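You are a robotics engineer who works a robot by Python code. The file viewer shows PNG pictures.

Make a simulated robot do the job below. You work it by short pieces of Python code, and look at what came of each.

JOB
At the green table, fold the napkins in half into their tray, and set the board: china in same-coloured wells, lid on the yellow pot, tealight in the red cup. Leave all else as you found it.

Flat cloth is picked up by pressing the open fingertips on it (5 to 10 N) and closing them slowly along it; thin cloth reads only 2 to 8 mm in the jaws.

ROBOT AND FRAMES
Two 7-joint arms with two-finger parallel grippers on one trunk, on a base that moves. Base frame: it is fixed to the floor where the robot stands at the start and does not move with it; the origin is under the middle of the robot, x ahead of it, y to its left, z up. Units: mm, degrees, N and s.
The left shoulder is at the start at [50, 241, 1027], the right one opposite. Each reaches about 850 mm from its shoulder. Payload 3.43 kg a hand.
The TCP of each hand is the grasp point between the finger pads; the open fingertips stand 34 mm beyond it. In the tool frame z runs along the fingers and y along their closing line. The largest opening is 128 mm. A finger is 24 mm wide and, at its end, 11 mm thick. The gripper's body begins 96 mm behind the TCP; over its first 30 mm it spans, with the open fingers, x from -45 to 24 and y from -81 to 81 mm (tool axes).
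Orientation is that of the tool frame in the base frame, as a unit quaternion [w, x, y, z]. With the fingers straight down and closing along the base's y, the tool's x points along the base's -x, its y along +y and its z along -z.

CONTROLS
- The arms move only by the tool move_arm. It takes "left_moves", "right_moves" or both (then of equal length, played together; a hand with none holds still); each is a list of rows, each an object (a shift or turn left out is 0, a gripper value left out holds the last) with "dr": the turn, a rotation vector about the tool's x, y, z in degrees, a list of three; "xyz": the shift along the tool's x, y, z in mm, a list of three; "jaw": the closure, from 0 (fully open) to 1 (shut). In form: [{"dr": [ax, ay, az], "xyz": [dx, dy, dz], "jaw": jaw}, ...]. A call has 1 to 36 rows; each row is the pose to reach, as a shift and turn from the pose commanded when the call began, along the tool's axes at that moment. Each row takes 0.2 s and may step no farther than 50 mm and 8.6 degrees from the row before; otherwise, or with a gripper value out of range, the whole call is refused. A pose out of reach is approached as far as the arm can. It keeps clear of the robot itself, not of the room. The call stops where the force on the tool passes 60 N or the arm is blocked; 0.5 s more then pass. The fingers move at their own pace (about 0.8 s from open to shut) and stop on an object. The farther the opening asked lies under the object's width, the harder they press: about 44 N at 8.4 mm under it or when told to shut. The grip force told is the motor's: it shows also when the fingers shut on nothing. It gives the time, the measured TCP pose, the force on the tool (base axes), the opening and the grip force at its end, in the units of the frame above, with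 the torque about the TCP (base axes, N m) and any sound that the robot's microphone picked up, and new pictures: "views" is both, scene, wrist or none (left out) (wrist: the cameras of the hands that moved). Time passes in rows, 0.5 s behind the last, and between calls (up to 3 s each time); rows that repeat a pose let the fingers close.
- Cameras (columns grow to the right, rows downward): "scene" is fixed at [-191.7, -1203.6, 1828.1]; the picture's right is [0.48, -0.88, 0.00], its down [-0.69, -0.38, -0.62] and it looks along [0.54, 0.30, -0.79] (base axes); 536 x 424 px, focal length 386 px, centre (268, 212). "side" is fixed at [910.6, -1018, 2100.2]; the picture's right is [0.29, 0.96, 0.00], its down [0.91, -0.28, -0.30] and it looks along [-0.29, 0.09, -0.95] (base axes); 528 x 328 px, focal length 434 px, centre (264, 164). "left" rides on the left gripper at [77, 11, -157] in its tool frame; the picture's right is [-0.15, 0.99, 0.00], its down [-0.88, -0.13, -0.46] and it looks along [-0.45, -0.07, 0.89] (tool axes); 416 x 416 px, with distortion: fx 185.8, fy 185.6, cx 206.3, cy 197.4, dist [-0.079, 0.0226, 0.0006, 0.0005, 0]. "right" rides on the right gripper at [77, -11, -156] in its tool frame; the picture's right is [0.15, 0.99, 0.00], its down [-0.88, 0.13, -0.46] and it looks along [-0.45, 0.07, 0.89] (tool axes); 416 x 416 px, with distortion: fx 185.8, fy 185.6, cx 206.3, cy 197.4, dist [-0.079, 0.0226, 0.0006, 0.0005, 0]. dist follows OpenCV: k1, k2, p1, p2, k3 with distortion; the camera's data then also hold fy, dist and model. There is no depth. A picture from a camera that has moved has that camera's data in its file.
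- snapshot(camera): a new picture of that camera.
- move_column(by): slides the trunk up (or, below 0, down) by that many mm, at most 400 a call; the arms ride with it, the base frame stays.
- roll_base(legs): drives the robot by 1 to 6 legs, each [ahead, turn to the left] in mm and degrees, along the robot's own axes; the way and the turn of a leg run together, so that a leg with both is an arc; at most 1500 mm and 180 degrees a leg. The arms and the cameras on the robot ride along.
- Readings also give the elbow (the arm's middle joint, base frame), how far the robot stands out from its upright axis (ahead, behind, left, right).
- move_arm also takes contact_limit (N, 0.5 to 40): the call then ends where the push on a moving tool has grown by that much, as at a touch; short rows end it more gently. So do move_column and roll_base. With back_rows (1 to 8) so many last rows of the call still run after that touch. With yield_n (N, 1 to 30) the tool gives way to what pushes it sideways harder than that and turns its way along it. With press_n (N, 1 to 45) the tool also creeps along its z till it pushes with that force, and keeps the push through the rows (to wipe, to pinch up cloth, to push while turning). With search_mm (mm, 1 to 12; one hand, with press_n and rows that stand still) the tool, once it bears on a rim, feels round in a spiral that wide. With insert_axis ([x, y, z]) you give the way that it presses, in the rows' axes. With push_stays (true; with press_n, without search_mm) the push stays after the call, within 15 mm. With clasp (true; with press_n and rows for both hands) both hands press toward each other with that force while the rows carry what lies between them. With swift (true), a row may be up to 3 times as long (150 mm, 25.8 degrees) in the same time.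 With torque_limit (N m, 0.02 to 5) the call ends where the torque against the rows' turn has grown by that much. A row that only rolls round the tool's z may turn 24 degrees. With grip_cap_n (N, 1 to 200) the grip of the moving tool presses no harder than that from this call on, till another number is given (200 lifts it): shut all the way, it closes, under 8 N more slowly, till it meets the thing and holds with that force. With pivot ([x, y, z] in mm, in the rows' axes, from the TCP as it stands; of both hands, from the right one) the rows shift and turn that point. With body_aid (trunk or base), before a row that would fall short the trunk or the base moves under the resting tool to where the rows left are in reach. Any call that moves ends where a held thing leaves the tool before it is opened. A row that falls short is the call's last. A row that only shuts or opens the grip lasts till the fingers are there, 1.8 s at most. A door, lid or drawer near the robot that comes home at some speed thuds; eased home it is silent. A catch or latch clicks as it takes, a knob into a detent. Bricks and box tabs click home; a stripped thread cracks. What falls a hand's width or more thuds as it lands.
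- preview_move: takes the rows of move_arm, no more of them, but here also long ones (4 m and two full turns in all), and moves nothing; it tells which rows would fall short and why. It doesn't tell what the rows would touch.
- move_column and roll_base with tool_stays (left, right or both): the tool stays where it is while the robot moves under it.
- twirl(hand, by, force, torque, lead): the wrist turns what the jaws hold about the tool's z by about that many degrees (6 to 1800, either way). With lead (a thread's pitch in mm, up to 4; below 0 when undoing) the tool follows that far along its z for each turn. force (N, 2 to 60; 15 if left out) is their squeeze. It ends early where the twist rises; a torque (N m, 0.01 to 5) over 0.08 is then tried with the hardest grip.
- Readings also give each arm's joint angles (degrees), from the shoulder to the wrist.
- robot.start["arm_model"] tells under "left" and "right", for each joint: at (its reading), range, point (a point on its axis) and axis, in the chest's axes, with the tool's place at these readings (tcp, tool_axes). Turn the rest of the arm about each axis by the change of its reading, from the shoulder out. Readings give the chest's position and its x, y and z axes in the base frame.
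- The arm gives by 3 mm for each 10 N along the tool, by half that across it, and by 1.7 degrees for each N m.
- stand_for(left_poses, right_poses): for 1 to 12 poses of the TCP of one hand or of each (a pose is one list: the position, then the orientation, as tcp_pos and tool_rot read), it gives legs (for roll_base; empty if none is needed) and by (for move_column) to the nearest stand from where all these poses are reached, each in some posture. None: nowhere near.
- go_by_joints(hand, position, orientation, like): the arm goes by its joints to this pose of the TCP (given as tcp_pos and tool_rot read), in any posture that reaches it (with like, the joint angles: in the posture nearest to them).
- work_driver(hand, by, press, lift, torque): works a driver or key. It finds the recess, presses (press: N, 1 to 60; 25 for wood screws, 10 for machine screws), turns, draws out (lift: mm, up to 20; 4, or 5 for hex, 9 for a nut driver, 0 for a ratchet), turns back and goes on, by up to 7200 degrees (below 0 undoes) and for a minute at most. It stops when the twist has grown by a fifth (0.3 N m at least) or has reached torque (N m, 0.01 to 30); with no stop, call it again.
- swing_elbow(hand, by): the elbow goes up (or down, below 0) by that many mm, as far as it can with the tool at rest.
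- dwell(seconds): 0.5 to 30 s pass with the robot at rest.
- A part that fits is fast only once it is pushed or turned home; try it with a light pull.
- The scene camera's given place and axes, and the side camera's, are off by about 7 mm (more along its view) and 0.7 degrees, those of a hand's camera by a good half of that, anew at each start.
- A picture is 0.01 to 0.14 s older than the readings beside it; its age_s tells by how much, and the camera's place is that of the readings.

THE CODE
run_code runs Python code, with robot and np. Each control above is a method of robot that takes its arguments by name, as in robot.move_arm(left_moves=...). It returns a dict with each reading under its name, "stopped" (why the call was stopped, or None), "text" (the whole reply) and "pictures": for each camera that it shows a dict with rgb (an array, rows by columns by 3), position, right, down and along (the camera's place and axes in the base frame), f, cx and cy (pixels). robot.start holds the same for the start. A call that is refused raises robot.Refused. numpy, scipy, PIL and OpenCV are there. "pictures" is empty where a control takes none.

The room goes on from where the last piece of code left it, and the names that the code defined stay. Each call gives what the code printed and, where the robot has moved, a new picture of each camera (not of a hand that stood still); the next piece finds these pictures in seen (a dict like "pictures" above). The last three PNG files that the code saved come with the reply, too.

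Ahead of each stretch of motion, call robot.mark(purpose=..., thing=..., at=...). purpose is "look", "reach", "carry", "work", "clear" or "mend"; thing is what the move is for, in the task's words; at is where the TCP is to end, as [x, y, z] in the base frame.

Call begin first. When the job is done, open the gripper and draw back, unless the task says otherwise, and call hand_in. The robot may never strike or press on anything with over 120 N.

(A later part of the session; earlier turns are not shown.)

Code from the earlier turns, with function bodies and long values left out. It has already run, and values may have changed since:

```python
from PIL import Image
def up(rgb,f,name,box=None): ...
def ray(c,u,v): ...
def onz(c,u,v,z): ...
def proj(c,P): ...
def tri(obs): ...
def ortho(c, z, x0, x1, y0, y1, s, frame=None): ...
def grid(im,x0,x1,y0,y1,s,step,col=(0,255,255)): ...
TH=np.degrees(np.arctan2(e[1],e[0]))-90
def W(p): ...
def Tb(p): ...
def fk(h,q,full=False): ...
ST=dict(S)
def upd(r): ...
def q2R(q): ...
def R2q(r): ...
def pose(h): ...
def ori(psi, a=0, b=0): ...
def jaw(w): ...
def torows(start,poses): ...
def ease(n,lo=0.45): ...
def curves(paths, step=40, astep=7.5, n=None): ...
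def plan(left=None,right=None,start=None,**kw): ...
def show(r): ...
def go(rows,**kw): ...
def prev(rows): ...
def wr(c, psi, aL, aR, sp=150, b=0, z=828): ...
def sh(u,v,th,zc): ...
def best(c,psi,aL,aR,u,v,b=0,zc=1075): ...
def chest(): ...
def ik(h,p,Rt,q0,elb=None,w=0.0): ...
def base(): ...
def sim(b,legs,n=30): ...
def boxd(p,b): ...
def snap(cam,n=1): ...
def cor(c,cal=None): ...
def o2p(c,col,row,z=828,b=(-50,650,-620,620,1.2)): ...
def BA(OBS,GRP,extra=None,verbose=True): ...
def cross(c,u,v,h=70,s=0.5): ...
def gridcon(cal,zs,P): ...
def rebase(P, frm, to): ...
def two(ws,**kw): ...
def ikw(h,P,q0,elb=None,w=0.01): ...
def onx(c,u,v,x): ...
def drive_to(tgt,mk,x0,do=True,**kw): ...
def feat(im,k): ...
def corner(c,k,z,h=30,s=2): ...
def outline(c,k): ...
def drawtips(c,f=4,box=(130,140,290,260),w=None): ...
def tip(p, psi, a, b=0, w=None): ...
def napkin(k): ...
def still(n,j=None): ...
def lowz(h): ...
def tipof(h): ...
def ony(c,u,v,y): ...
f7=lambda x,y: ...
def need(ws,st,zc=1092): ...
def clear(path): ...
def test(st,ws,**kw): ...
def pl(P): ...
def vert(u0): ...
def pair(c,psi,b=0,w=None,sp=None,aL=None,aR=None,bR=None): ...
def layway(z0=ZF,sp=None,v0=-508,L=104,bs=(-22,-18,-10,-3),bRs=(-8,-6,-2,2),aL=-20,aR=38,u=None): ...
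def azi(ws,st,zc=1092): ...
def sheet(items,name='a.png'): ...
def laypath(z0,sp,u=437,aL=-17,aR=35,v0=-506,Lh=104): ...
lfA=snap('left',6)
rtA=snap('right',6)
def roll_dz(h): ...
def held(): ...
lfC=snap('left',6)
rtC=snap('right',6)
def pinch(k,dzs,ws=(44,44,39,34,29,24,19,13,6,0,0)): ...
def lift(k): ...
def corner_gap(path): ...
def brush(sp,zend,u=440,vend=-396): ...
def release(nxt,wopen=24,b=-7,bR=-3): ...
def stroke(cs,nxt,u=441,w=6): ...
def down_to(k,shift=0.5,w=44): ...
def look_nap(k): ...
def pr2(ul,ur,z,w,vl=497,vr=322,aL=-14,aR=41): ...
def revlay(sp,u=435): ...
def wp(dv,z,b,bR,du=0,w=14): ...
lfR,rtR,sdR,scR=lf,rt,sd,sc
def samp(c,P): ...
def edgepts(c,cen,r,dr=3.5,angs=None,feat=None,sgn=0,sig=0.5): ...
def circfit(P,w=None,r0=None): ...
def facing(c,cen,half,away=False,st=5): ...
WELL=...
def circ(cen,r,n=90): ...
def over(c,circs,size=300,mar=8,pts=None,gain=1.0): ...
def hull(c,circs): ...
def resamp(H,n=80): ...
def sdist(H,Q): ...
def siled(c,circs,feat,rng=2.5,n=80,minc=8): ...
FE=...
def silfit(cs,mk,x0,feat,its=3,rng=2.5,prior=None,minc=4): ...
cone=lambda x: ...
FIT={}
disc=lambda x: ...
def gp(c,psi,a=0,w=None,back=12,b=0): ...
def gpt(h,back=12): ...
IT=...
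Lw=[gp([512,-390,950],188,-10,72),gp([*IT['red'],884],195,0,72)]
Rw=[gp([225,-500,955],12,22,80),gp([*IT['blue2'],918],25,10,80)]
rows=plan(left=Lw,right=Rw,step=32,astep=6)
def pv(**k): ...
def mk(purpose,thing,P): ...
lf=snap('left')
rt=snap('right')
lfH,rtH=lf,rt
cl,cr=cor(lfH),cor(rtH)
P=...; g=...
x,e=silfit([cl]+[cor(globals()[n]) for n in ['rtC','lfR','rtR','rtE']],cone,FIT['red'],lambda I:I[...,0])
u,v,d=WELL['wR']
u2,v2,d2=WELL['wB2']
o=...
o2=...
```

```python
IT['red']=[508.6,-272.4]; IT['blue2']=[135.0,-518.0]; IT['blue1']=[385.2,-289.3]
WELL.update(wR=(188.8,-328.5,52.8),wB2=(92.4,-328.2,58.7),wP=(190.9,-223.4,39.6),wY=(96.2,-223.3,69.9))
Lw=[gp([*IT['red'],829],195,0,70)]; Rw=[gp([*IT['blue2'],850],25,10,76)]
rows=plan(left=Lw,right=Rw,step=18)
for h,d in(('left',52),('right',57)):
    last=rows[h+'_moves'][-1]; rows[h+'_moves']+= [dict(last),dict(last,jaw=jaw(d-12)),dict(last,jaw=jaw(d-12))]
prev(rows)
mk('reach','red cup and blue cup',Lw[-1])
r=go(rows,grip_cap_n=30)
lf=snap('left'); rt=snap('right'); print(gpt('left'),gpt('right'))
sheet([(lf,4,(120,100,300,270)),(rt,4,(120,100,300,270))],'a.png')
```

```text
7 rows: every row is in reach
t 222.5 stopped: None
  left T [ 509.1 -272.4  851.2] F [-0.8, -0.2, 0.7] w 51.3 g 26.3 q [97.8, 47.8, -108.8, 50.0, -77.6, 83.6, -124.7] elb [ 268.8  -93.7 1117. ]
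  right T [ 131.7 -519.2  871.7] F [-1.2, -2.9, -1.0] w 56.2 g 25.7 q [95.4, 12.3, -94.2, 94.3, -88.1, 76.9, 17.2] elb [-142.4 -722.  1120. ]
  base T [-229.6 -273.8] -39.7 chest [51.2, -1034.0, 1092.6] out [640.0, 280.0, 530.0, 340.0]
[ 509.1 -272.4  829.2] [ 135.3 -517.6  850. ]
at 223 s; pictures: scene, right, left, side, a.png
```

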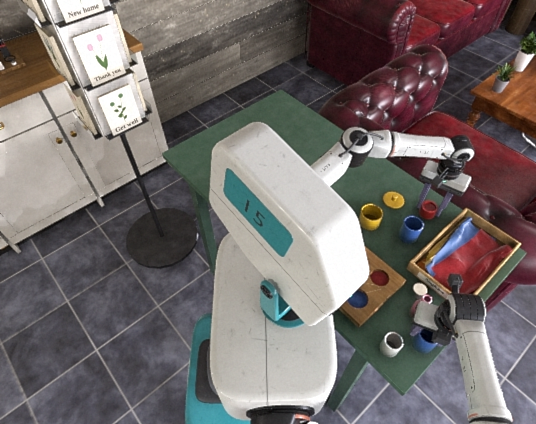

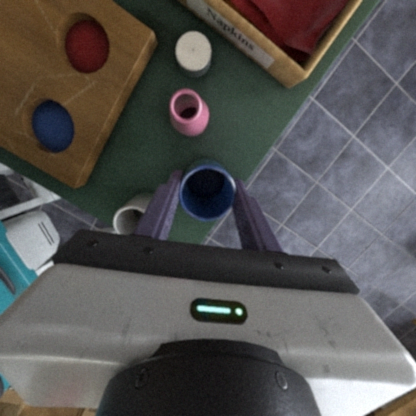

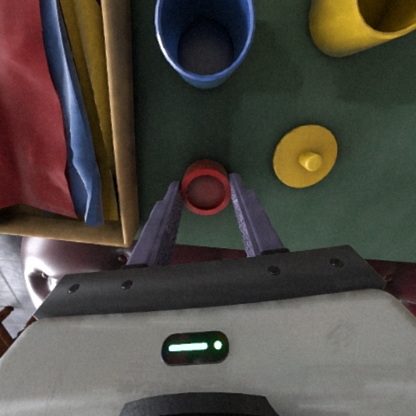

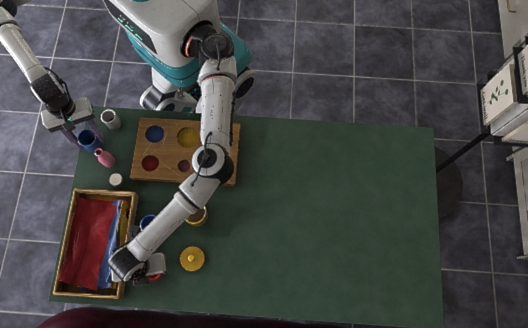

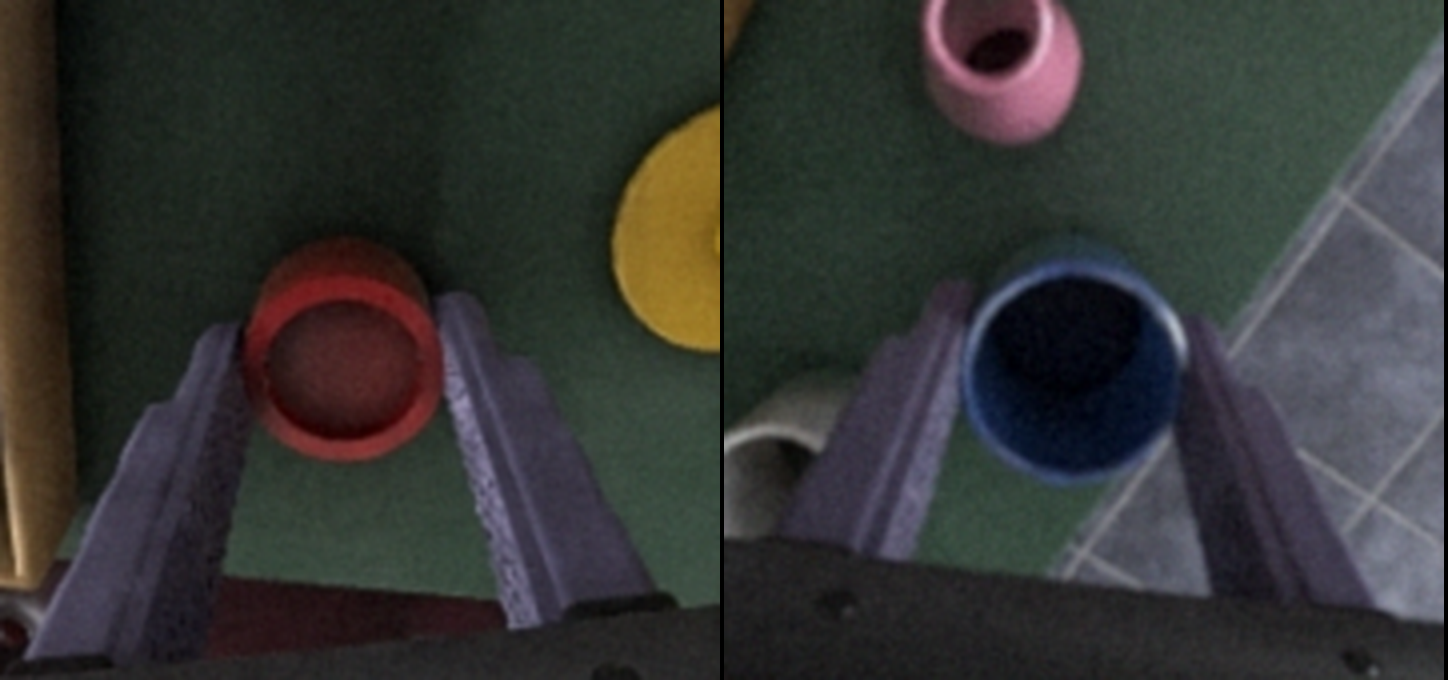

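```python
lfG,rtG=lf,rt; cl,cr=cor(lf),cor(rt)
def toolpt(h,P_T,ps=None):
    p,r_=ps or pose(h); return r_.inv().apply(W(P_T)-p)
def Tpt(h,q,ps=None):
    p,r_=ps or pose(h); return Tb(p+r_.apply(q))
P,g,a=edgepts(cl,[508.6,-272.4,836],20,dr=2.5); x,e=circfit(P,g); print('red inner',x[:2].round(2),round(2*x[2],1),round(e,2),len(P))
P,g,a=edgepts(cl,[508.6,-272.4,836],26,dr=2.5,angs=np.r_[195+np.arange(-50,51,4),15+np.arange(-50,51,4)]); x2,e=circfit(P,g); print('red outer',x2[:2].round(2),round(2*x2[2],1),round(e,2),len(P))
P,g,a=edgepts(cl,[508.6,-272.4,800],26,dr=2.5,angs=195+np.arange(-50,51,4),feat=FE['red'],sgn=-1); x3,e=circfit(P,g,26); print('red base',x3[:2].round(2),round(e,2),len(P))
HOLD={'left':dict(top=toolpt('left',[*x[:2],836]),base=toolpt('left',[*x[:2],800]))}
P,g,a=edgepts(cr,[135,-518,872],28.5,dr=2,feat=lambda I:I[...,2],sgn=-1,angs=np.r_[25+np.arange(-60,61,4),205+np.arange(-60,61,4)]); x,e=circfit(P,g); print('blue2',x[:2].round(2),round(2*x[2],1),round(e,2),len(P))
HOLD['right']=dict(top=toolpt('right',[*x[:2],872]),base=toolpt('right',[*x[:2],800])); print(HOLD)
def bp(h,c,psi,a=0,w=None,b=0):
    # pose that puts the held thing's base centre at c
    r=ori(psi+TH,a,b); return (W(c)-r.apply(HOLD[h]['base']),r,None if w is None else jaw(w))
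u,v,d=WELL['wR']
Lw=[bp('left',[506,-273,835],195),bp('left',[470,-280,888],197),bp('left',[385,-297,900],202),bp('left',[270,-318,880],210),bp('left',[u+8,v+1,848],215),bp('left',[u,v,831],215)]
rows=plan(left=Lw,step=32); p=prev(rows)
if 'every row' in p['text']:
    mk('carry','red cup',Lw[-1]); r=go(rows)
    lf=snap('left'); cl=cor(lf); B=Tpt('left',HOLD['left']['base']); Tp=Tpt('left',HOLD['left']['top']); print(B,Tp)
    Image.fromarray(over(cl,[([u,v,825],d/2),(B,26),(Tp,26),(Tp,20)],800,gain=1.4)).save('a.png')
```

```text
red inner [ 508.4 -273.2] 40.0 0.09 60
red outer [ 508.5 -273.5] 51.8 0.11 50
red base [ 509.3 -273.3] 0.34 25
blue2 [ 135.2 -518.3] 57.1 0.36 60
{'left': {'top': array([ 0.9, -0.6, 15.2]), 'base': array([ 0.9, -0.6, 51.2])}, 'right': {'top': array([3.5, 0.6, 0.3]), 'base': array([-9.3,  0.4, 71.2])}}
14 rows: every row is in reach
t 225.9 stopped: None
  left T [ 188.9 -328.4  881.9] F [0.7, 0.0, -0.6] w 51.3 g 26.0 q [112.8, 57.0, -110.5, 126.6, -81.1, 82.0, -38.2] elb [ 252.9  -37.7 1157. ]
  right T [ 131.7 -519.2  871.7] F [-1.6, -2.8, -0.9] w 56.2 g 26.1 q [95.5, 12.3, -94.2, 94.3, -88.0, 77.0, 17.2] elb [-142.4 -722.  1120. ]
  base T [-229.7 -273.7] -39.7 chest [51.2, -1034.0, 1092.0] out [500.0, 280.0, 560.0, 340.0]
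[ 188.8 -329.4  830.7] [ 188.6 -329.4  866.7]
at 226 s; pictures: scene, left, side, a.png
```

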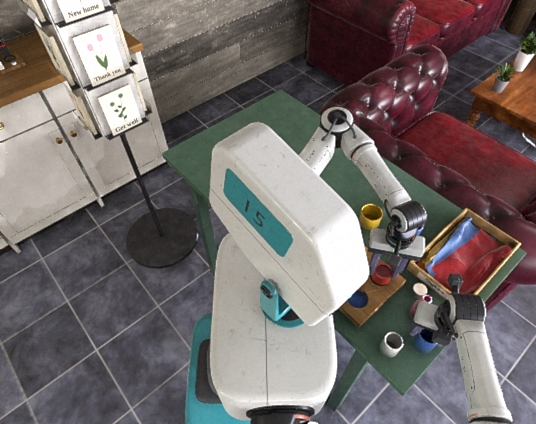

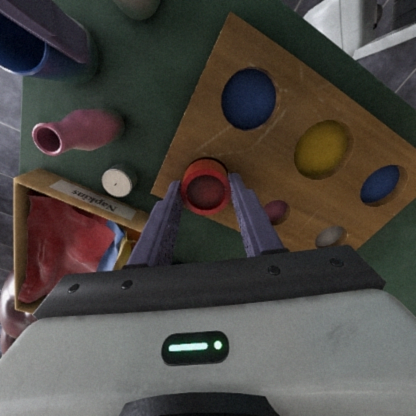

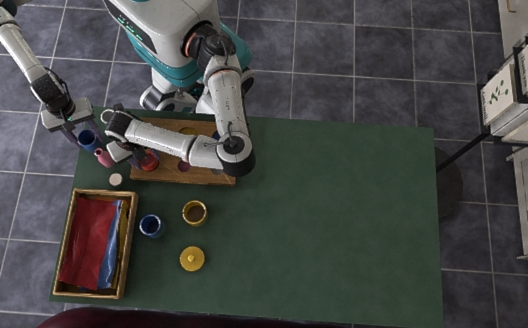

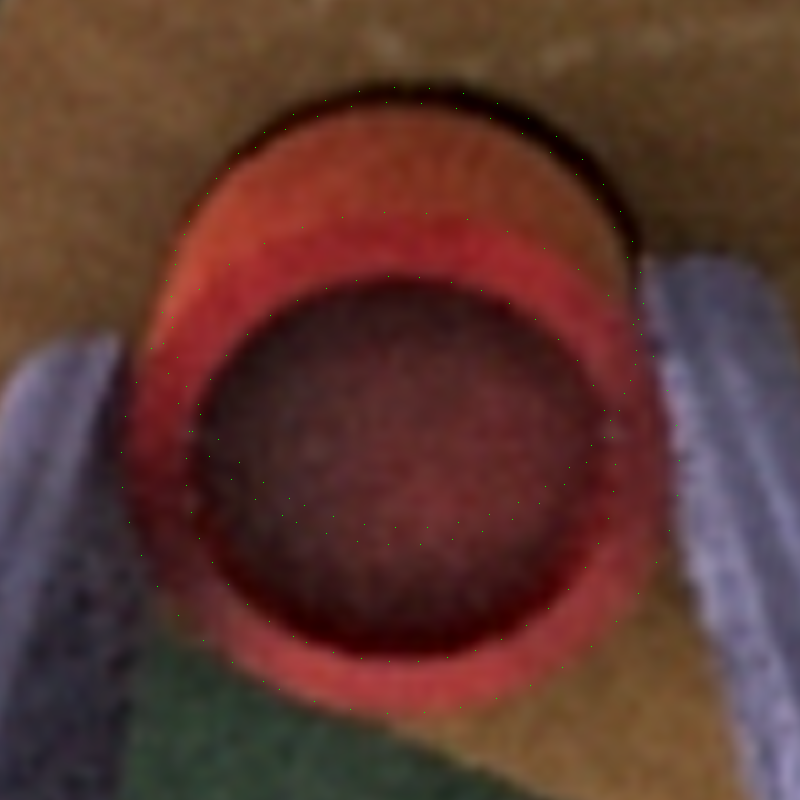

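```python
lfW=lf
lum=lambda I:I.sum(-1)
P,g,a=edgepts(cl,[u,v,825],26.8,dr=2,angs=215+np.arange(-60,61,3),feat=lum,sgn=1,sig=.4); 
for r0 in (26.4,26.8,None):
    x,e=circfit(P,g,r0); print('well',x.round(2),round(e,2),len(P))
P,g,a=edgepts(cl,B,26,dr=2,angs=215+np.arange(-60,61,3),feat=lambda I:I[...,0],sgn=-1,sig=.4)
for r0 in (25.7,26,None):
    x,e=circfit(P,g,r0); print('foot',x.round(2),round(e,2),len(P))
P,g,a=edgepts(cl,Tp,20,dr=2); x,e=circfit(P,g); print('inner',x.round(2),round(e,2),len(P))
for k in('wB2','wY','wB1'):
    u2,v2,d2=WELL[k]; P,g,a=edgepts(cl,[u2,v2,825],d2/2,angs=facing(cl,[u2,v2,825],100)); x,e=circfit(P,g); print(k,x[:2].round(1),round(2*x[2],1),round(e,2),len(P),'offset',(x[:2]-[u2,v2]).round(1))
```

```text
well [ 187.9 -328.8   26.4] 0.22 41
well [ 188.3 -328.6   26.8] 0.17 41
well [ 189.7 -327.8   28.2] 0.12 41
foot [ 188.9 -329.2   25.7] 0.06 41
foot [ 189.2 -329.    26. ] 0.07 41
foot [ 188.9 -329.1   25.8] 0.07 41
inner [ 188.5 -329.4   20. ] 0.11 60
wB2 [  91.9 -328.4] 59.3 0.17 41 offset [-0.5 -0.2]
wY [  95.7 -223.2] 70.1 0.15 41 offset [-0.5  0.1]
wB1 [  91.8 -118.2] 60.2 0.18 41 offset [-0.5 -0.1]
at 226 s; pictures: none, as the robot has not moved
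```

```python
def lower(h,duv,dzs):
    p,r_=pose(h); d=W([duv[0],duv[1],0])-W([0,0,0])
    return torows((p,r_),[(p+d+[0,0,-z],r_,None) for z in dzs])
rows={'left_moves':lower('left',[-0.55,0.55],[1.5,4,7,11,15,18,20.5])}
robot.mark(purpose='carry',thing='red cup',at=[float(x) for x in pose('left')[0]+[0,0,-18]])
r=go(rows,contact_limit=7)
B=Tpt('left',HOLD['left']['base']); Tp=Tpt('left',HOLD['left']['top']); print(B,Tp,ST.get('left_ft_torque'))
lf=snap('left'); cl=cor(lf)
Image.fromarray(over(cl,[([u-.5,v-.1,825],d/2),(Tp,26),(Tp,20)],700,gain=1.4)).save('a.png')
```

```text
t 228.0 stopped: stopped in row 7 (left hand): the force on the tool changed by as much as was asked; the commanded pose now lies on the row's line, as far along as the tool got
  left T [ 188.7 -328.2  865.5] F [0.6, 0.2, 0.6] w 51.3 g 26.8 q [110.6, 56.9, -111.4, 126.8, -83.7, 80.4, -37.8] elb [ 254.9  -40.1 1150. ]
  right T [ 131.7 -519.2  871.7] F [-0.8, -3.0, -0.8] w 56.2 g 26.4 q [95.5, 12.3, -94.2, 94.3, -88.0, 77.0, 17.2] elb [-142.4 -722.  1120. ]
  base T [-229.6 -273.8] -39.7 chest [51.2, -1034.1, 1091.9] out [500.0, 280.0, 560.0, 340.0]
[ 188.7 -329.2  814.3] [ 188.5 -329.3  850.3] None
at 228 s; pictures: scene, left, side, a.png
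```

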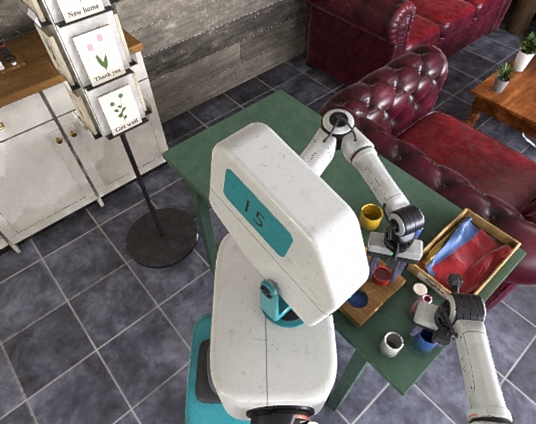

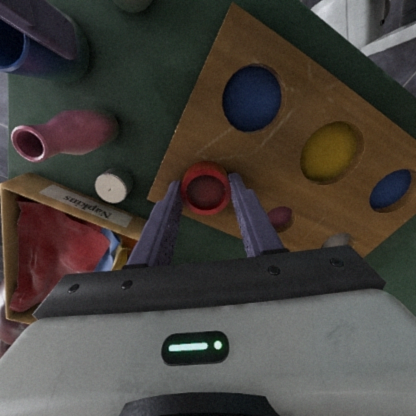

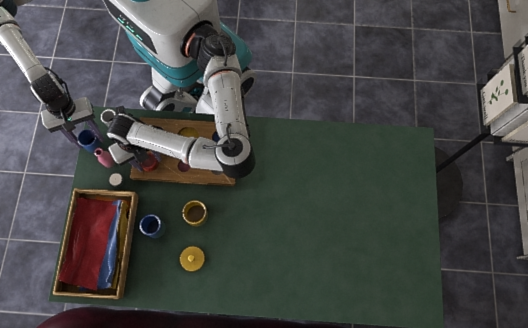

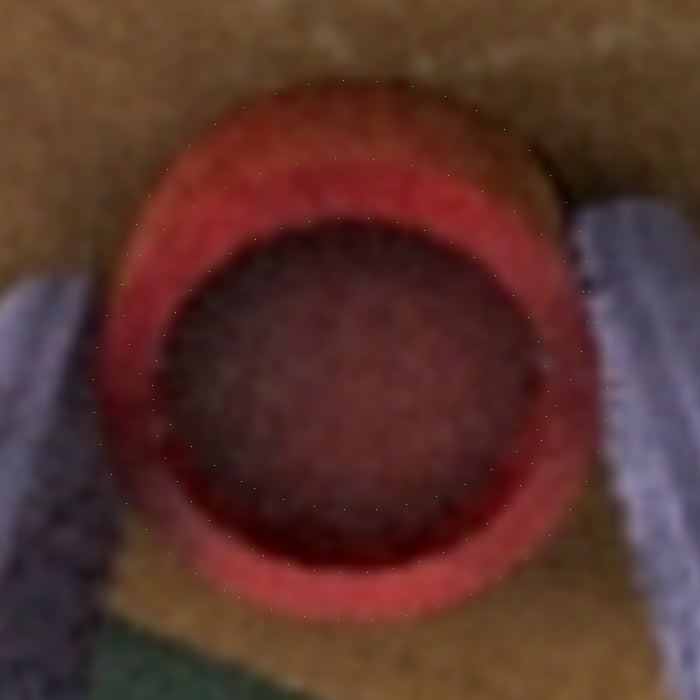

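```python
def letgo(h,w,n=2):
    p,r_=pose(h); return [(p,r_,jaw(w))]*n
def hold(h,n): 
    p,r_=pose(h); return [(p,r_,None)]*n
def path(h,ws,w0=None,**kw): return curves([[(*pose(h),w0)]+list(ws)],**kw)[0]
def both(left=None,right=None,pad=True):
    d={h:list(x) for h,x in(('left',left),('right',right)) if x}; n=max(len(x) for x in d.values())
    return {h+'_moves':torows(pose(h),x+[x[-1]]*(n-len(x))) for h,x in d.items()}
def above(h,dz,w=None):
    p,r_=pose(h); return (p+[0,0,dz],r_,None if w is None else jaw(w))
Lw=[above('left',32,70),gp([240,-320,912],215,0,78),gp([340,-298,922],215,0,78),gp([*IT['blue1'],916],215,0,78)]
u,v,d=WELL['wB2']
Rw=[bp('right',[134,-515,828],26,10),bp('right',[125,-470,852],35,10),bp('right',[103,-375,852],52,10),bp('right',[u+1,v-6,841],59,10),bp('right',[u,v,831],60,10)]
lp=letgo('left',70)+path('left',Lw,step=32); rp=hold('right',4)+path('right',Rw,step=30,astep=6)
rows=both(lp,rp); p=prev(rows); print(len(lp),len(rp))
if 'every row' in p['text']:
    mk('carry','blue cup',Rw[-1]); r=go(rows)
    lf=snap('left'); rt=snap('right'); cl,cr=cor(lf),cor(rt); B=Tpt('right',HOLD['right']['base']); Tp=Tpt('right',HOLD['right']['top']); print(B,Tp)
    Image.fromarray(np.hstack([over(cr,[([u,v,825],d/2),(B,27),(Tp,28.5)],750,gain=1.4),over(cl,[([*IT['blue1'],872],28.5),([*IT['blue1'],800],27)],750,gain=1.4)])).save('a.png')
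```

```text
13 rows: every row is in reach
11 13
t 231.5 stopped: None
  left T [ 385.8 -288.8  937.3] F [-0.3, -0.1, 0.8] w 78.3 g 0.0 q [112.8, 60.1, -107.2, 88.1, -78.5, 93.2, -78.5] elb [ 249.1  -21.9 1153. ]
  right T [  90.6 -331.   902.6] F [-1.3, -0.3, -1.5] w 56.2 g 26.6 q [97.9, -8.7, -88.4, 96.2, -83.1, 79.4, 5.1] elb [ -74.2 -630.9 1135. ]
  base T [-229.7 -273.8] -39.7 chest [51.2, -1034.1, 1092.2] out [560.0, 280.0, 560.0, 300.0]
[  92.7 -328.1  830.9] [  92.9 -328.2  902.9]
at 232 s; pictures: scene, right, left, side, a.png
```

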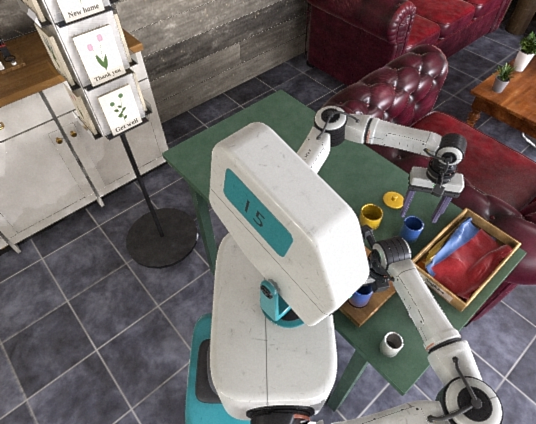

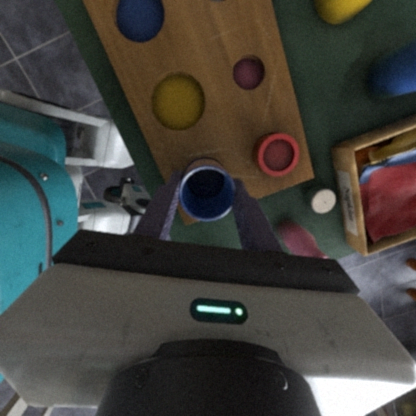

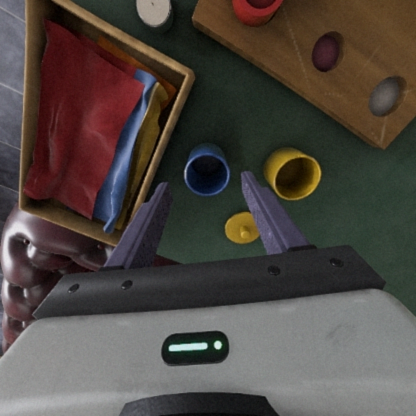

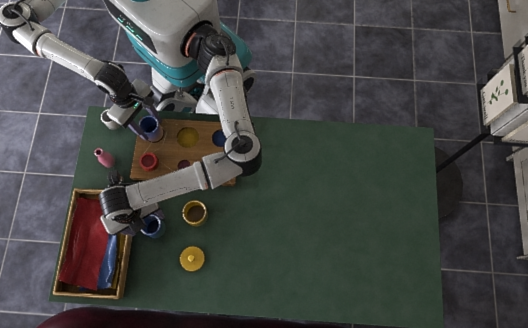

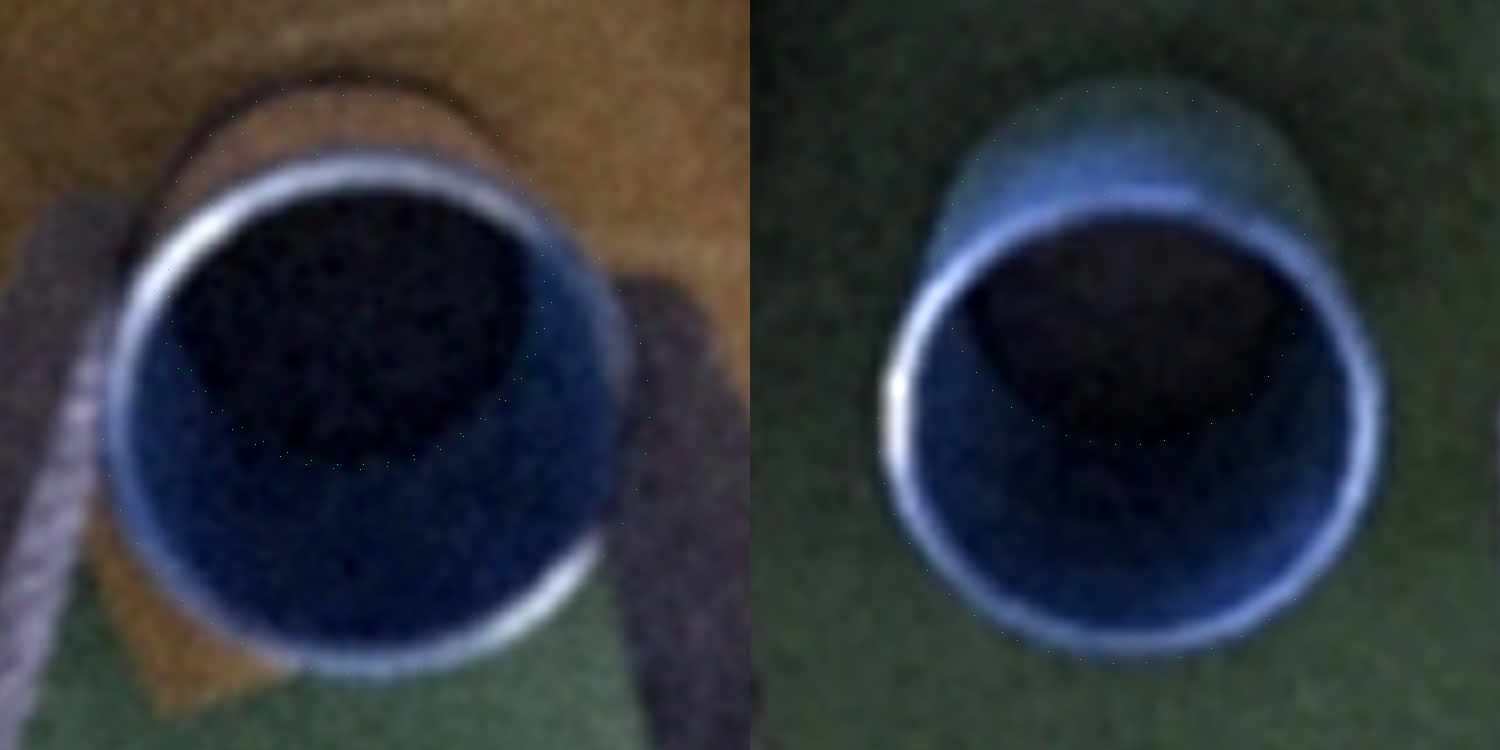

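```python
lfB1,rtB2=lf,rt
P,g,a=edgepts(cr,[u,v,825],29.8,dr=1.5,angs=60+np.arange(-55,46,3),feat=lum,sgn=1,sig=.4)
for r0 in (29.4,29.9,None):
    x,e=circfit(P,g,r0); print('well',x.round(2),round(e,2),len(P))
P,g,a=edgepts(cr,B,28.3,dr=1.8,angs=60+np.arange(-50,41,3),feat=lum,sgn=-1,sig=.4)
for r0 in (28.3,None):
    x,e=circfit(P,g,r0); print('foot',x.round(2),round(e,2),len(P))
P,g,a=edgepts(cr,Tp,27.3,dr=2,feat=lambda I:I[...,2],sgn=1,sig=.4); x,e=circfit(P,g); print('top inner',x.round(2),round(e,2),len(P))
P,g,a=edgepts(cr,Tp,28.5,dr=2,feat=lambda I:I[...,2],sgn=-1,sig=.4); x,e=circfit(P,g); print('top outer',x.round(2),round(e,2),len(P))
for k in('wY','wP','wB1'):
    u2,v2,d2=WELL[k]; P,g,a=edgepts(cr,[u2,v2,825],d2/2,angs=facing(cr,[u2,v2,825],100 if k!='wB1' else 80)); x,e=circfit(P,g); print(k,x[:2].round(1),round(2*x[2],1),round(e,2),len(P),'offset',(x[:2]-[u2,v2]).round(1))
P,g,a=edgepts(cr,[188.8,-328.5,850],20,dr=2.5); x,e=circfit(P,g); print('red recess',x.round(2),round(e,2),len(P))
P,g,a=edgepts(cl,[*IT['blue1'],872],28.5,dr=2,feat=lambda I:I[...,2],sgn=-1,angs=facing(cl,[*IT['blue1'],872],120,away=True)); x,e=circfit(P,g); print('blue1',x.round(2),round(e,2),len(P))
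P,g,a=edgepts(cl,[*IT['blue1'],800],28.5,dr=2.5,feat=lum,sgn=-1,angs=215+np.arange(-60,61,3)); x,e=circfit(P,g,28.5); print('blue1 foot',x.round(2),round(e,2),len(P))
cyl=lambda x:[([x[0],x[1],x[2]],x[3]/2),([x[0],x[1],800],x[3]/2)]
x,e=silfit([cl,cor(lfC),cor(rtC),cor(rtR),cor(rtA)],cyl,[336.8,-170.6,852,68],lambda I:I[...,0]); print('pot',x.round(1),e)
```

```text
code87:17: RuntimeWarning: invalid value encountered in sqrt
  w=np.ones(len(P)) if w is None else np.sqrt(w/np.median(w))
Traceback (most recent call last):
  File "code98", line 4, in <module>
    x,e=circfit(P,g,r0); print('well',x.round(2),round(e,2),len(P))
        ~~~~~~~^^^^^^^^
  File "code87", line 19, in circfit
    if r0: s=least_squares(lambda x:w*(np.linalg.norm(P[:,:2]-x,axis=1)-r0),m,loss='soft_l1',f_scale=.3); x=np.r_[s.x,r0]
             ~~~~~~~~~~~~~^^^^^^^^^^^^^^^^^^^^^^^^^^^^^^^^^^^^^^^^^^^^^^^^^^^^^^^^^^^^^^^^^^^^^^^^^^^^^^
ValueError: Residuals are not finite in the initial point.
at 232 s; pictures: none, as the robot has not moved
```

```python
_cf=circfit
def circfit(P,w=None,r0=None):
    if w is not None:
        k=w>max(0,0.25*np.percentile(w,75)); P,w=P[k],w[k]
    return _cf(P,w,r0)
def cf(name,c,cen,r,r0=None,**kw):
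    P,g,a=edgepts(c,cen,r,**kw)
    if len(P)<6: print(name,'too few'); return None
    x,e=circfit(P,g,r0); print(name,x[:2].round(2),'d',round(2*x[2],1),'res',round(e,2),len(P)); return x
cf('well',cr,[u,v,825],29.8,29.6,dr=1.5,angs=60+np.arange(-55,46,3),feat=lum,sgn=1,sig=.4)
cf('foot',cr,B,28.3,28.3,dr=1.8,angs=60+np.arange(-50,41,3),feat=lum,sgn=-1,sig=.4)
cf('top inner',cr,Tp,26.3,dr=2,feat=lambda I:I[...,2],sgn=1,sig=.4)
cf('top outer',cr,Tp,28.5,dr=2,feat=lambda I:I[...,2],sgn=-1,sig=.4)
for k in('wY','wP','wB1'):
    u2,v2,d2=WELL[k]; x=cf(k,cr,[u2,v2,825],d2/2,angs=facing(cr,[u2,v2,825],100 if k!='wB1' else 80)); print('   offset',(x[:2]-[u2,v2]).round(1))
cf('red recess',cr,[188.8,-328.5,850],20,dr=2.5)
cf('blue1',cl,[*IT['blue1'],872],28.5,dr=2,feat=lambda I:I[...,2],sgn=-1,angs=facing(cl,[*IT['blue1'],872],120,away=True))
cf('blue1 foot',cl,[*IT['blue1'],800],28.5,28.5,dr=2.5,feat=lum,sgn=-1,angs=215+np.arange(-60,61,3))
cyl=lambda x:[([x[0],x[1],x[2]],x[3]/2),([x[0],x[1],800],x[3]/2)]
x,e=silfit([cl,cor(lfC),cor(rtC),cor(rtR),cor(rtA)],cyl,[336.8,-170.6,852,68],lambda I:I[...,0]); print('pot',x.round(1),e)
```

```text
well [  92.6 -327.1] d 59.2 res 0.17 25
foot [  91.6 -327.7] d 56.6 res 0.17 30
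top inner [  92.3 -328.5] d 50.6 res 0.15 53
top outer [  92.2 -328.6] d 56.5 res 0.18 57
wY [  95.4 -223.6] d 68.6 res 0.31 41
   offset [-0.8 -0.3]
wP [ 189.3 -223.3] d 38.7 res 0.23 41
   offset [-1.6  0.1]
wB1 [  90.9 -118.4] d 59.3 res 0.17 33
   offset [-1.4 -0.3]
red recess [ 188.1 -328.3] d 39.7 res 0.19 60
blue1 [ 383.9 -289.2] d 56.8 res 0.16 49
blue1 foot [ 384.3 -288.5] d 57.0 res 0.26 41
pot [ 336.8 -170.1  851.8   67. ] [(79, 0.39), (75, 0.59), (74, 0.21), (79, 0.3), (80, 0.3)]
at 232 s; pictures: none, as the robot has not moved
```

```python
IT['blue1']=[384.2,-289.0]; IT['pot']=[336.8,-170.2]
rows={'right_moves':lower('right',[0.2,0.0],[1.5,4,7,11,15,18,20.5])}
robot.mark(purpose='carry',thing='blue cup',at=[float(x) for x in pose('right')[0]+[0,0,-17]])
r=go(rows,contact_limit=7)
B=Tpt('right',HOLD['right']['base']); Tp=Tpt('right',HOLD['right']['top']); print(B,Tp)
rt=snap('right'); cr=cor(rt)
cf('top inner',cr,Tp,25.5,dr=2,feat=lambda I:I[...,2],sgn=1,sig=.4)
Image.fromarray(over(cr,[([u-.5,v,825],d/2),(Tp,28.3)],600,gain=1.4)).save('a.png')
```

```text
t 233.7 stopped: stopped in row 7 (right hand): the force on the tool changed by as much as was asked; the commanded pose now lies on the row's line, as far along as the tool got
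  left T [ 385.6 -288.8  937.2] F [-0.4, 0.0, 0.5] w 78.3 g 0.1 q [112.8, 60.2, -107.2, 88.1, -78.5, 93.2, -78.4] elb [ 249.1  -21.9 1153. ]
  right T [  91.  -331.1  885.8] F [-1.8, -0.9, -0.5] w 56.2 g 26.1 q [96.5, -8.8, -90.3, 96.5, -84.8, 77.9, 5.4] elb [ -72.9 -631.5 1126. ]
  base T [-229.6 -273.8] -39.7 chest [51.1, -1034.0, 1092.2] out [560.0, 280.0, 560.0, 300.0]
[  93.3 -328.4  814.1] [  93.3 -328.4  886.1]
top inner [  92.4 -328.6] d 50.6 res 0.15 57
at 234 s; pictures: scene, right, side, a.png
```

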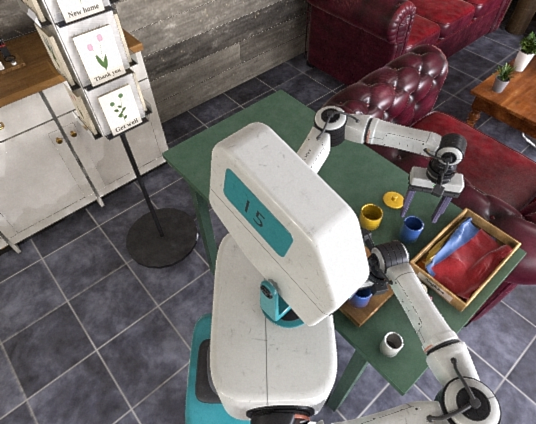

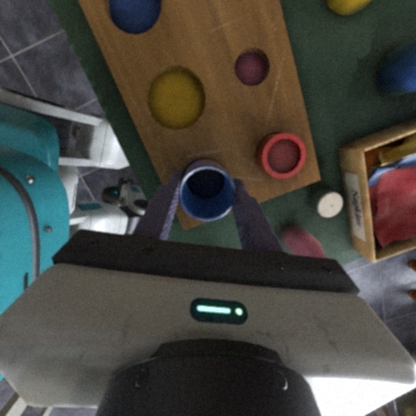

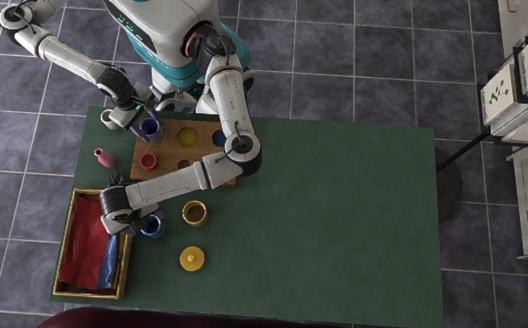

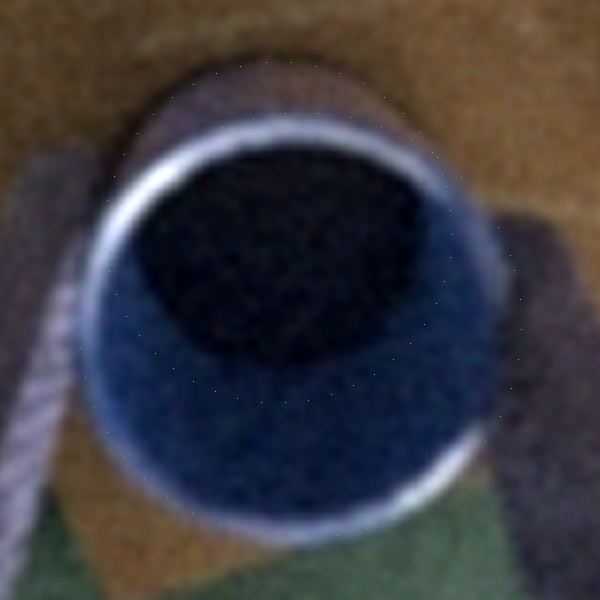

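```python
S2=sim(base(),[[-16,30]])[-1]; print(S2,clear(sim(base(),[[-16,30]])),corner_gap(sim(base(),[[-16,30]])))
def pvs(st,**k):
    n=max(len(x) for x in k.values())
    rows={h+'_moves':torows(pose(h),[rebase(p,st,base()) for p in ws+[ws[-1]]*(n-len(ws))]) for h,ws in k.items()}; print(robot.preview_move(**rows)['text'][:300])
for dh in(-4,0,4):
    st=S2+[0,0,dh]; print(dh)
    pvs(st,left=[gp([300,10,930],245)],right=[gp([110,-293,945],70,20),gp([*WELL['wW'][:2],900],70,20),gp([*WELL['wW'][:2],855],70,20)])
    pvs(st,left=[gp([300,10,930],245),gp([*WELL['wB1'][:2],900],245),gp([*WELL['wB1'][:2],864],245),gp([*IT['pot'],900],225),gp([*IT['pot'],832],225),gp([*WELL['wY'][:2],930],225),gp([*WELL['wY'][:2],846],225),gp([*IT['lid'],900],205,-16),gp([*IT['lid'],825],205,-16)],right=[gp([*IT['vase'],930],30,10)])
```

```text
[-244.  -267.2   -9.7] {'rack': 435, 'torso': 52, 'knee': 79, 'pelvis': 119, 'torso_u': -55, 'rear_u': -544} 35.0
-4
every row is in reach
every row is in reach
0
every row is in reach
every row is in reach
4
every row is in reach
every row is in reach
at 234 s; pictures: scene, side
```

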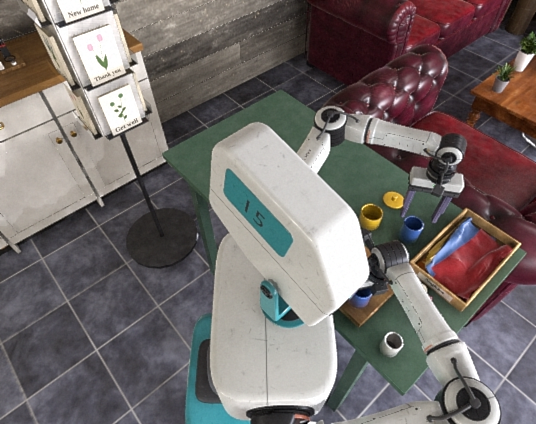

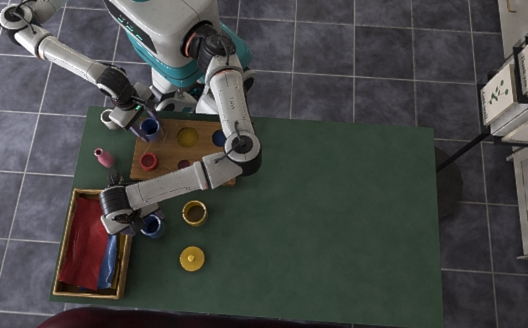

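```python
Rw=[above('right',40,76),gp([84,-365,922],55,12,72),gp([64,-440,920],44,18,70),gp([*IT['white'],903],40,20,70)]
rp=letgo('right',76)+path('right',Rw,step=30,astep=6)
G=gp([*IT['blue1'],850],215,0,76)
lp=path('left',[G],step=16); lp+=[G]; lp+=[(G[0],G[1],jaw(45))]*2
rows=both(lp,rp); p=prev(rows); print(len(lp),len(rp))
if 'every row' in p['text']:
    mk('reach','blue cup and white cup',Rw[-1]); r=go(rows,grip_cap_n=30)
    lf=snap('left'); rt=snap('right'); cl,cr=cor(lf),cor(rt); print(gpt('left'),gpt('right'))
    Image.fromarray(np.hstack([over(cr,[([*IT['white'],860],23),([*IT['white'],800],23)],750,gain=1.2),over(cl,[([*IT['blue1'],872],28.5),([*IT['blue1'],800],28.5)],750,gain=1.4)])).save('a.png')
```

```text
10 rows: every row is in reach
9 10
t 236.2 stopped: None
  left T [ 383.8 -288.6  872.6] F [-0.4, 0.2, 1.8] w 57.0 g 30.0 q [105.9, 61.5, -108.8, 91.2, -82.8, 85.1, -76.9] elb [ 252.2  -18.7 1131. ]
  right T [  49.8 -475.5  923.7] F [-1.5, -2.9, -1.4] w 70.2 g 0.0 q [95.5, 25.1, -84.9, 119.5, -87.2, 74.8, 15.9] elb [-199.1 -761.6 1122. ]
  base T [-229.6 -273.8] -39.7 chest [51.2, -1033.9, 1092.2] out [550.0, 280.0, 570.0, 410.0]
[ 383.9 -288.6  850.6] [  55.5 -470.6  903. ]
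at 236 s; pictures: scene, right, left, side, a.png
```

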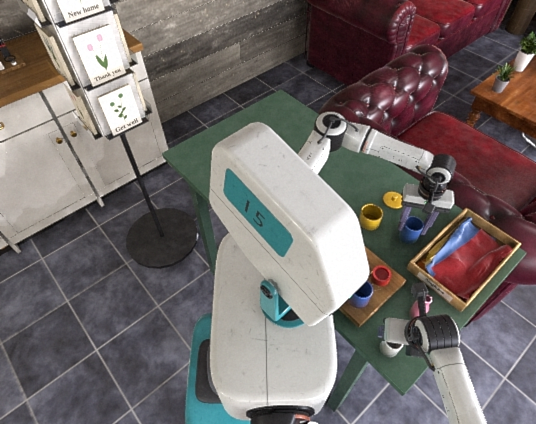

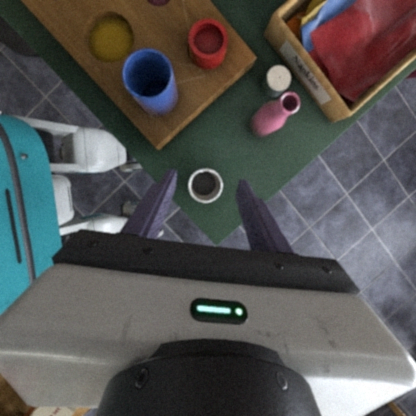

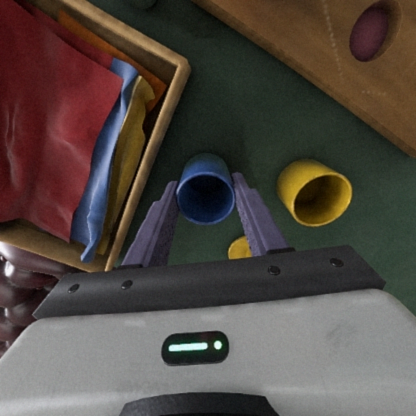

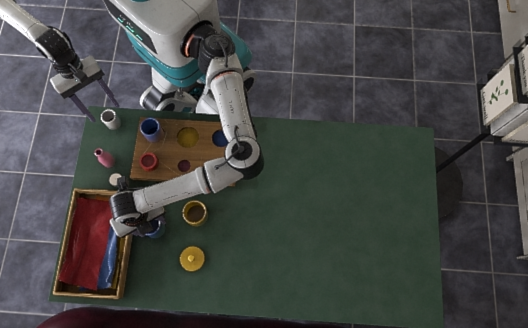

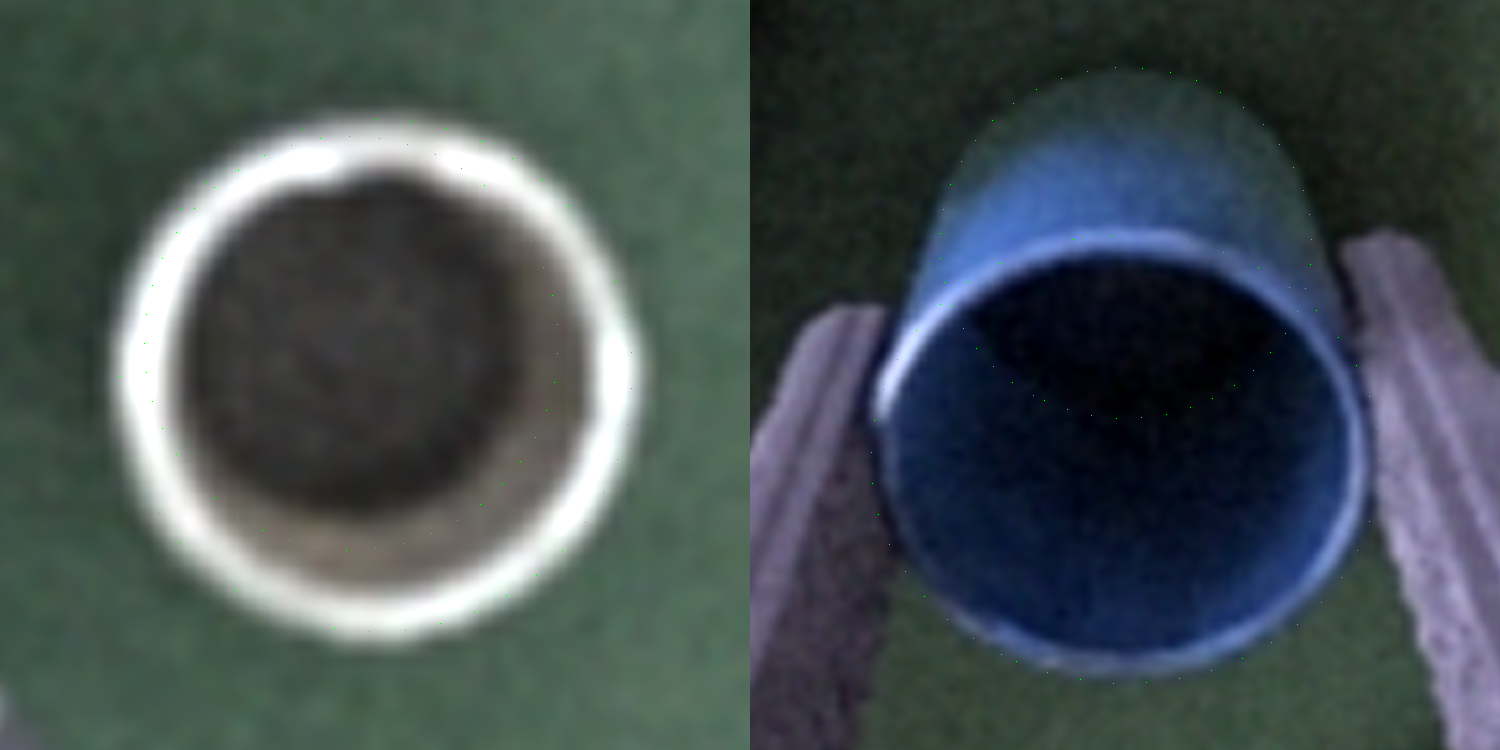

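```python
x=cf('blue1',cl,[*IT['blue1'],872],28.5,dr=2,feat=lambda I:I[...,2],sgn=-1,angs=np.r_[35+np.arange(-60,61,4)])
x1=cf('blue1 inner',cl,[*IT['blue1'],872],26.5,dr=2,feat=lambda I:I[...,2],sgn=1)
x2=cf('blue1 foot',cl,[*IT['blue1'],800],28.5,28.5,dr=2.5,feat=lum,sgn=-1,angs=215+np.arange(-60,61,3))
HOLD['left']=dict(top=toolpt('left',[*x1[:2],872]),base=toolpt('left',[*((x1[:2]+x2[:2])/2),800])); print(HOLD['left'])
x=cf('white',cr,[*IT['white'],860],23.5,dr=2.5,feat=lum,sgn=-1); x1=cf('white inner',cr,[*IT['white'],860],19.5,dr=2.5,feat=lum,sgn=1)
IT['white']=list((x[:2]+x1[:2])/2); rtWh=rt
G=gp([*IT['white'],838],40,20,66)
rp=path('right',[G],step=16); rp+=[G]; rp+=[(G[0],G[1],jaw(35))]*2
rows=both(None,rp); p=prev(rows)
if 'every row' in p['text']:
    mk('reach','white cup',G); r=go(rows,grip_cap_n=30)
    rt=snap('right'); cr=cor(rt); print(gpt('right'))
    x=cf('white',cr,[*IT['white'],860],23.5,dr=2.5,feat=lum,sgn=-1); x1=cf('white inner',cr,[*IT['white'],860],19.5,dr=2.5,feat=lum,sgn=1)
    x2=cf('white floor',cr,[*IT['white'],804],19.5,dr=3,feat=lum,sgn=1,angs=facing(cr,[*IT['white'],804],100,away=True))
    Image.fromarray(over(cr,[([*x1[:2],860],23),([*x1[:2],800],23)],600,gain=1.2)).save('a.png')
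```

```text
blue1 [ 384.2 -290.1] d 55.8 res 0.1 31
blue1 inner [ 384.  -290.2] d 51.7 res 0.1 40
blue1 foot [ 384.6 -288.9] d 57.0 res 0.17 41
{'top': array([ 0.8, -1.4,  0.6]), 'base': array([ 0.4, -0.9, 72.6])}
white [  56.1 -470.8] d 46.2 res 0.11 60
white inner [  56.2 -471.1] d 38.4 res 0.15 60
9 rows: every row is in reach
t 239.3 stopped: None
  left T [ 383.8 -288.6  872.6] F [-0.2, 0.2, 1.7] w 57.0 g 26.8 q [105.9, 61.5, -108.8, 91.2, -82.8, 85.1, -76.9] elb [ 252.2  -18.7 1131. ]
  right T [  50.5 -475.6  858.7] F [-1.9, -1.4, -1.1] w 44.3 g 26.4 q [88.7, 25.2, -91.1, 120.2, -97.3, 69.9, 16.5] elb [-198.7 -762.5 1085. ]
  base T [-229.6 -273.8] -39.7 chest [51.2, -1034.0, 1092.2] out [550.0, 280.0, 570.0, 410.0]
[  56.2 -470.8  838. ]
white [  56.4 -470.9] d 45.5 res 0.27 56
white inner [  56.4 -471.3] d 39.5 res 0.16 59
white floor [  56.2 -470. ] d 39.0 res 0.17 40
at 239 s; pictures: scene, right, side, a.png
```

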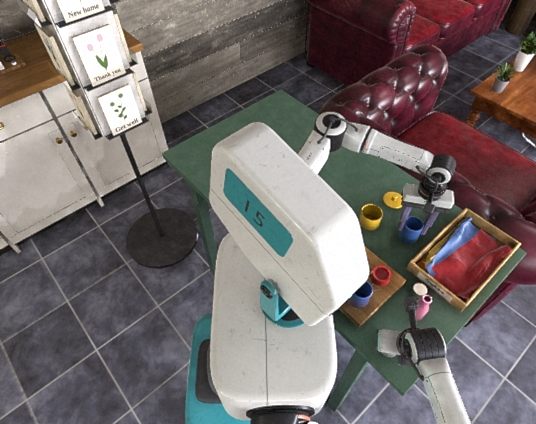

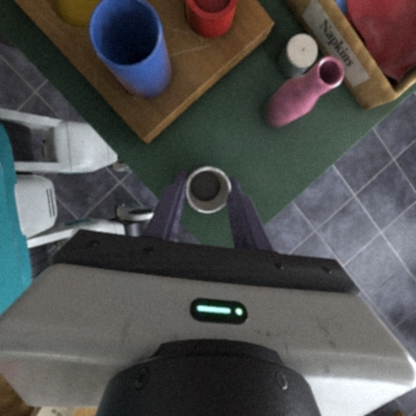

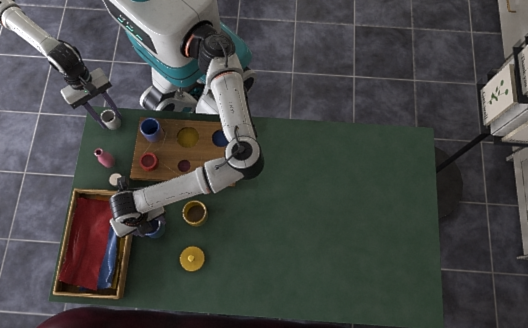

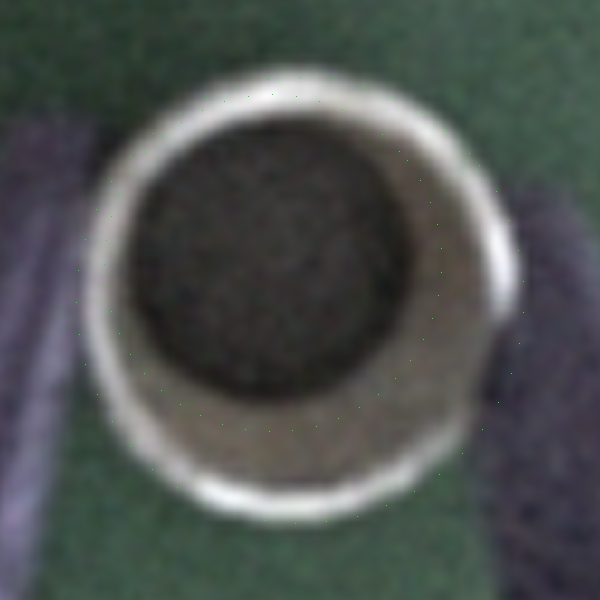

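```python
HOLD['right']=dict(top=toolpt('right',[56.4,-471.0,860]),base=toolpt('right',[56.3,-470.4,800]))
Lw=[bp('left',[383,-288,835],215),bp('left',[360,-275,885],215)]
Rw=[bp('right',[57,-470,840],40,20),bp('right',[72,-468,906],40,20)]
rows=plan(left=Lw,right=Rw,step=30); p=prev(rows)
if 'every row' in p['text']:
    mk('carry','white cup and blue cup',Rw[-1]); r=go(rows)
    if not r['stopped']:
        Pn=rebase((*pose('right'),None),base(),S2); mk('carry','white cup and blue cup',Pn)
        r=upd(robot.roll_base(legs=[[-16,30]])); show(r)
        lf=snap('left'); rt=snap('right'); cl,cr=cor(lf),cor(rt)
        print(Tpt('left',HOLD['left']['base']),Tpt('right',HOLD['right']['base']))
```

```text
4 rows: every row is in reach
t 240.6 stopped: None
  left T [ 361.  -274.9  957.9] F [-0.1, -0.1, -1.9] w 57.0 g 26.2 q [116.2, 63.6, -106.1, 94.8, -78.0, 96.9, -75.2] elb [ 242.1   -3.3 1156. ]
  right T [  65.8 -472.5  965.5] F [-2.1, -2.1, -1.9] w 44.3 g 27.0 q [99.7, 22.3, -81.4, 114.1, -81.7, 77.9, 13.5] elb [-189.  -751.4 1144. ]
  base T [-229.7 -273.7] -39.7 chest [51.3, -1034.1, 1092.1] out [530.0, 280.0, 580.0, 400.0]
t 242.7 stopped: None
  left T [271.5  21.4 957.1] F [0.1, 0.2, -1.1] w 57.0 g 26.4 q [116.0, 63.6, -106.0, 95.0, -78.1, 96.9, -75.1] elb [  35.5  200.8 1155. ]
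  right T [ 110.2 -294.8  964.8] F [0.0, -3.2, -3.5] w 44.3 g 27.0 q [99.6, 22.3, -81.5, 114.3, -81.8, 77.8, 13.7] elb [  25.5 -662.7 1144. ]
  base T [-246.3 -266.8] -10.9 chest [40.1, -1022.5, 1092.1] out [530.0, 280.0, 580.0, 400.0]
[271.7  21.1 884.5] [ 113.  -287.5  906.1]
at 243 s; pictures: scene, right, left, side
```

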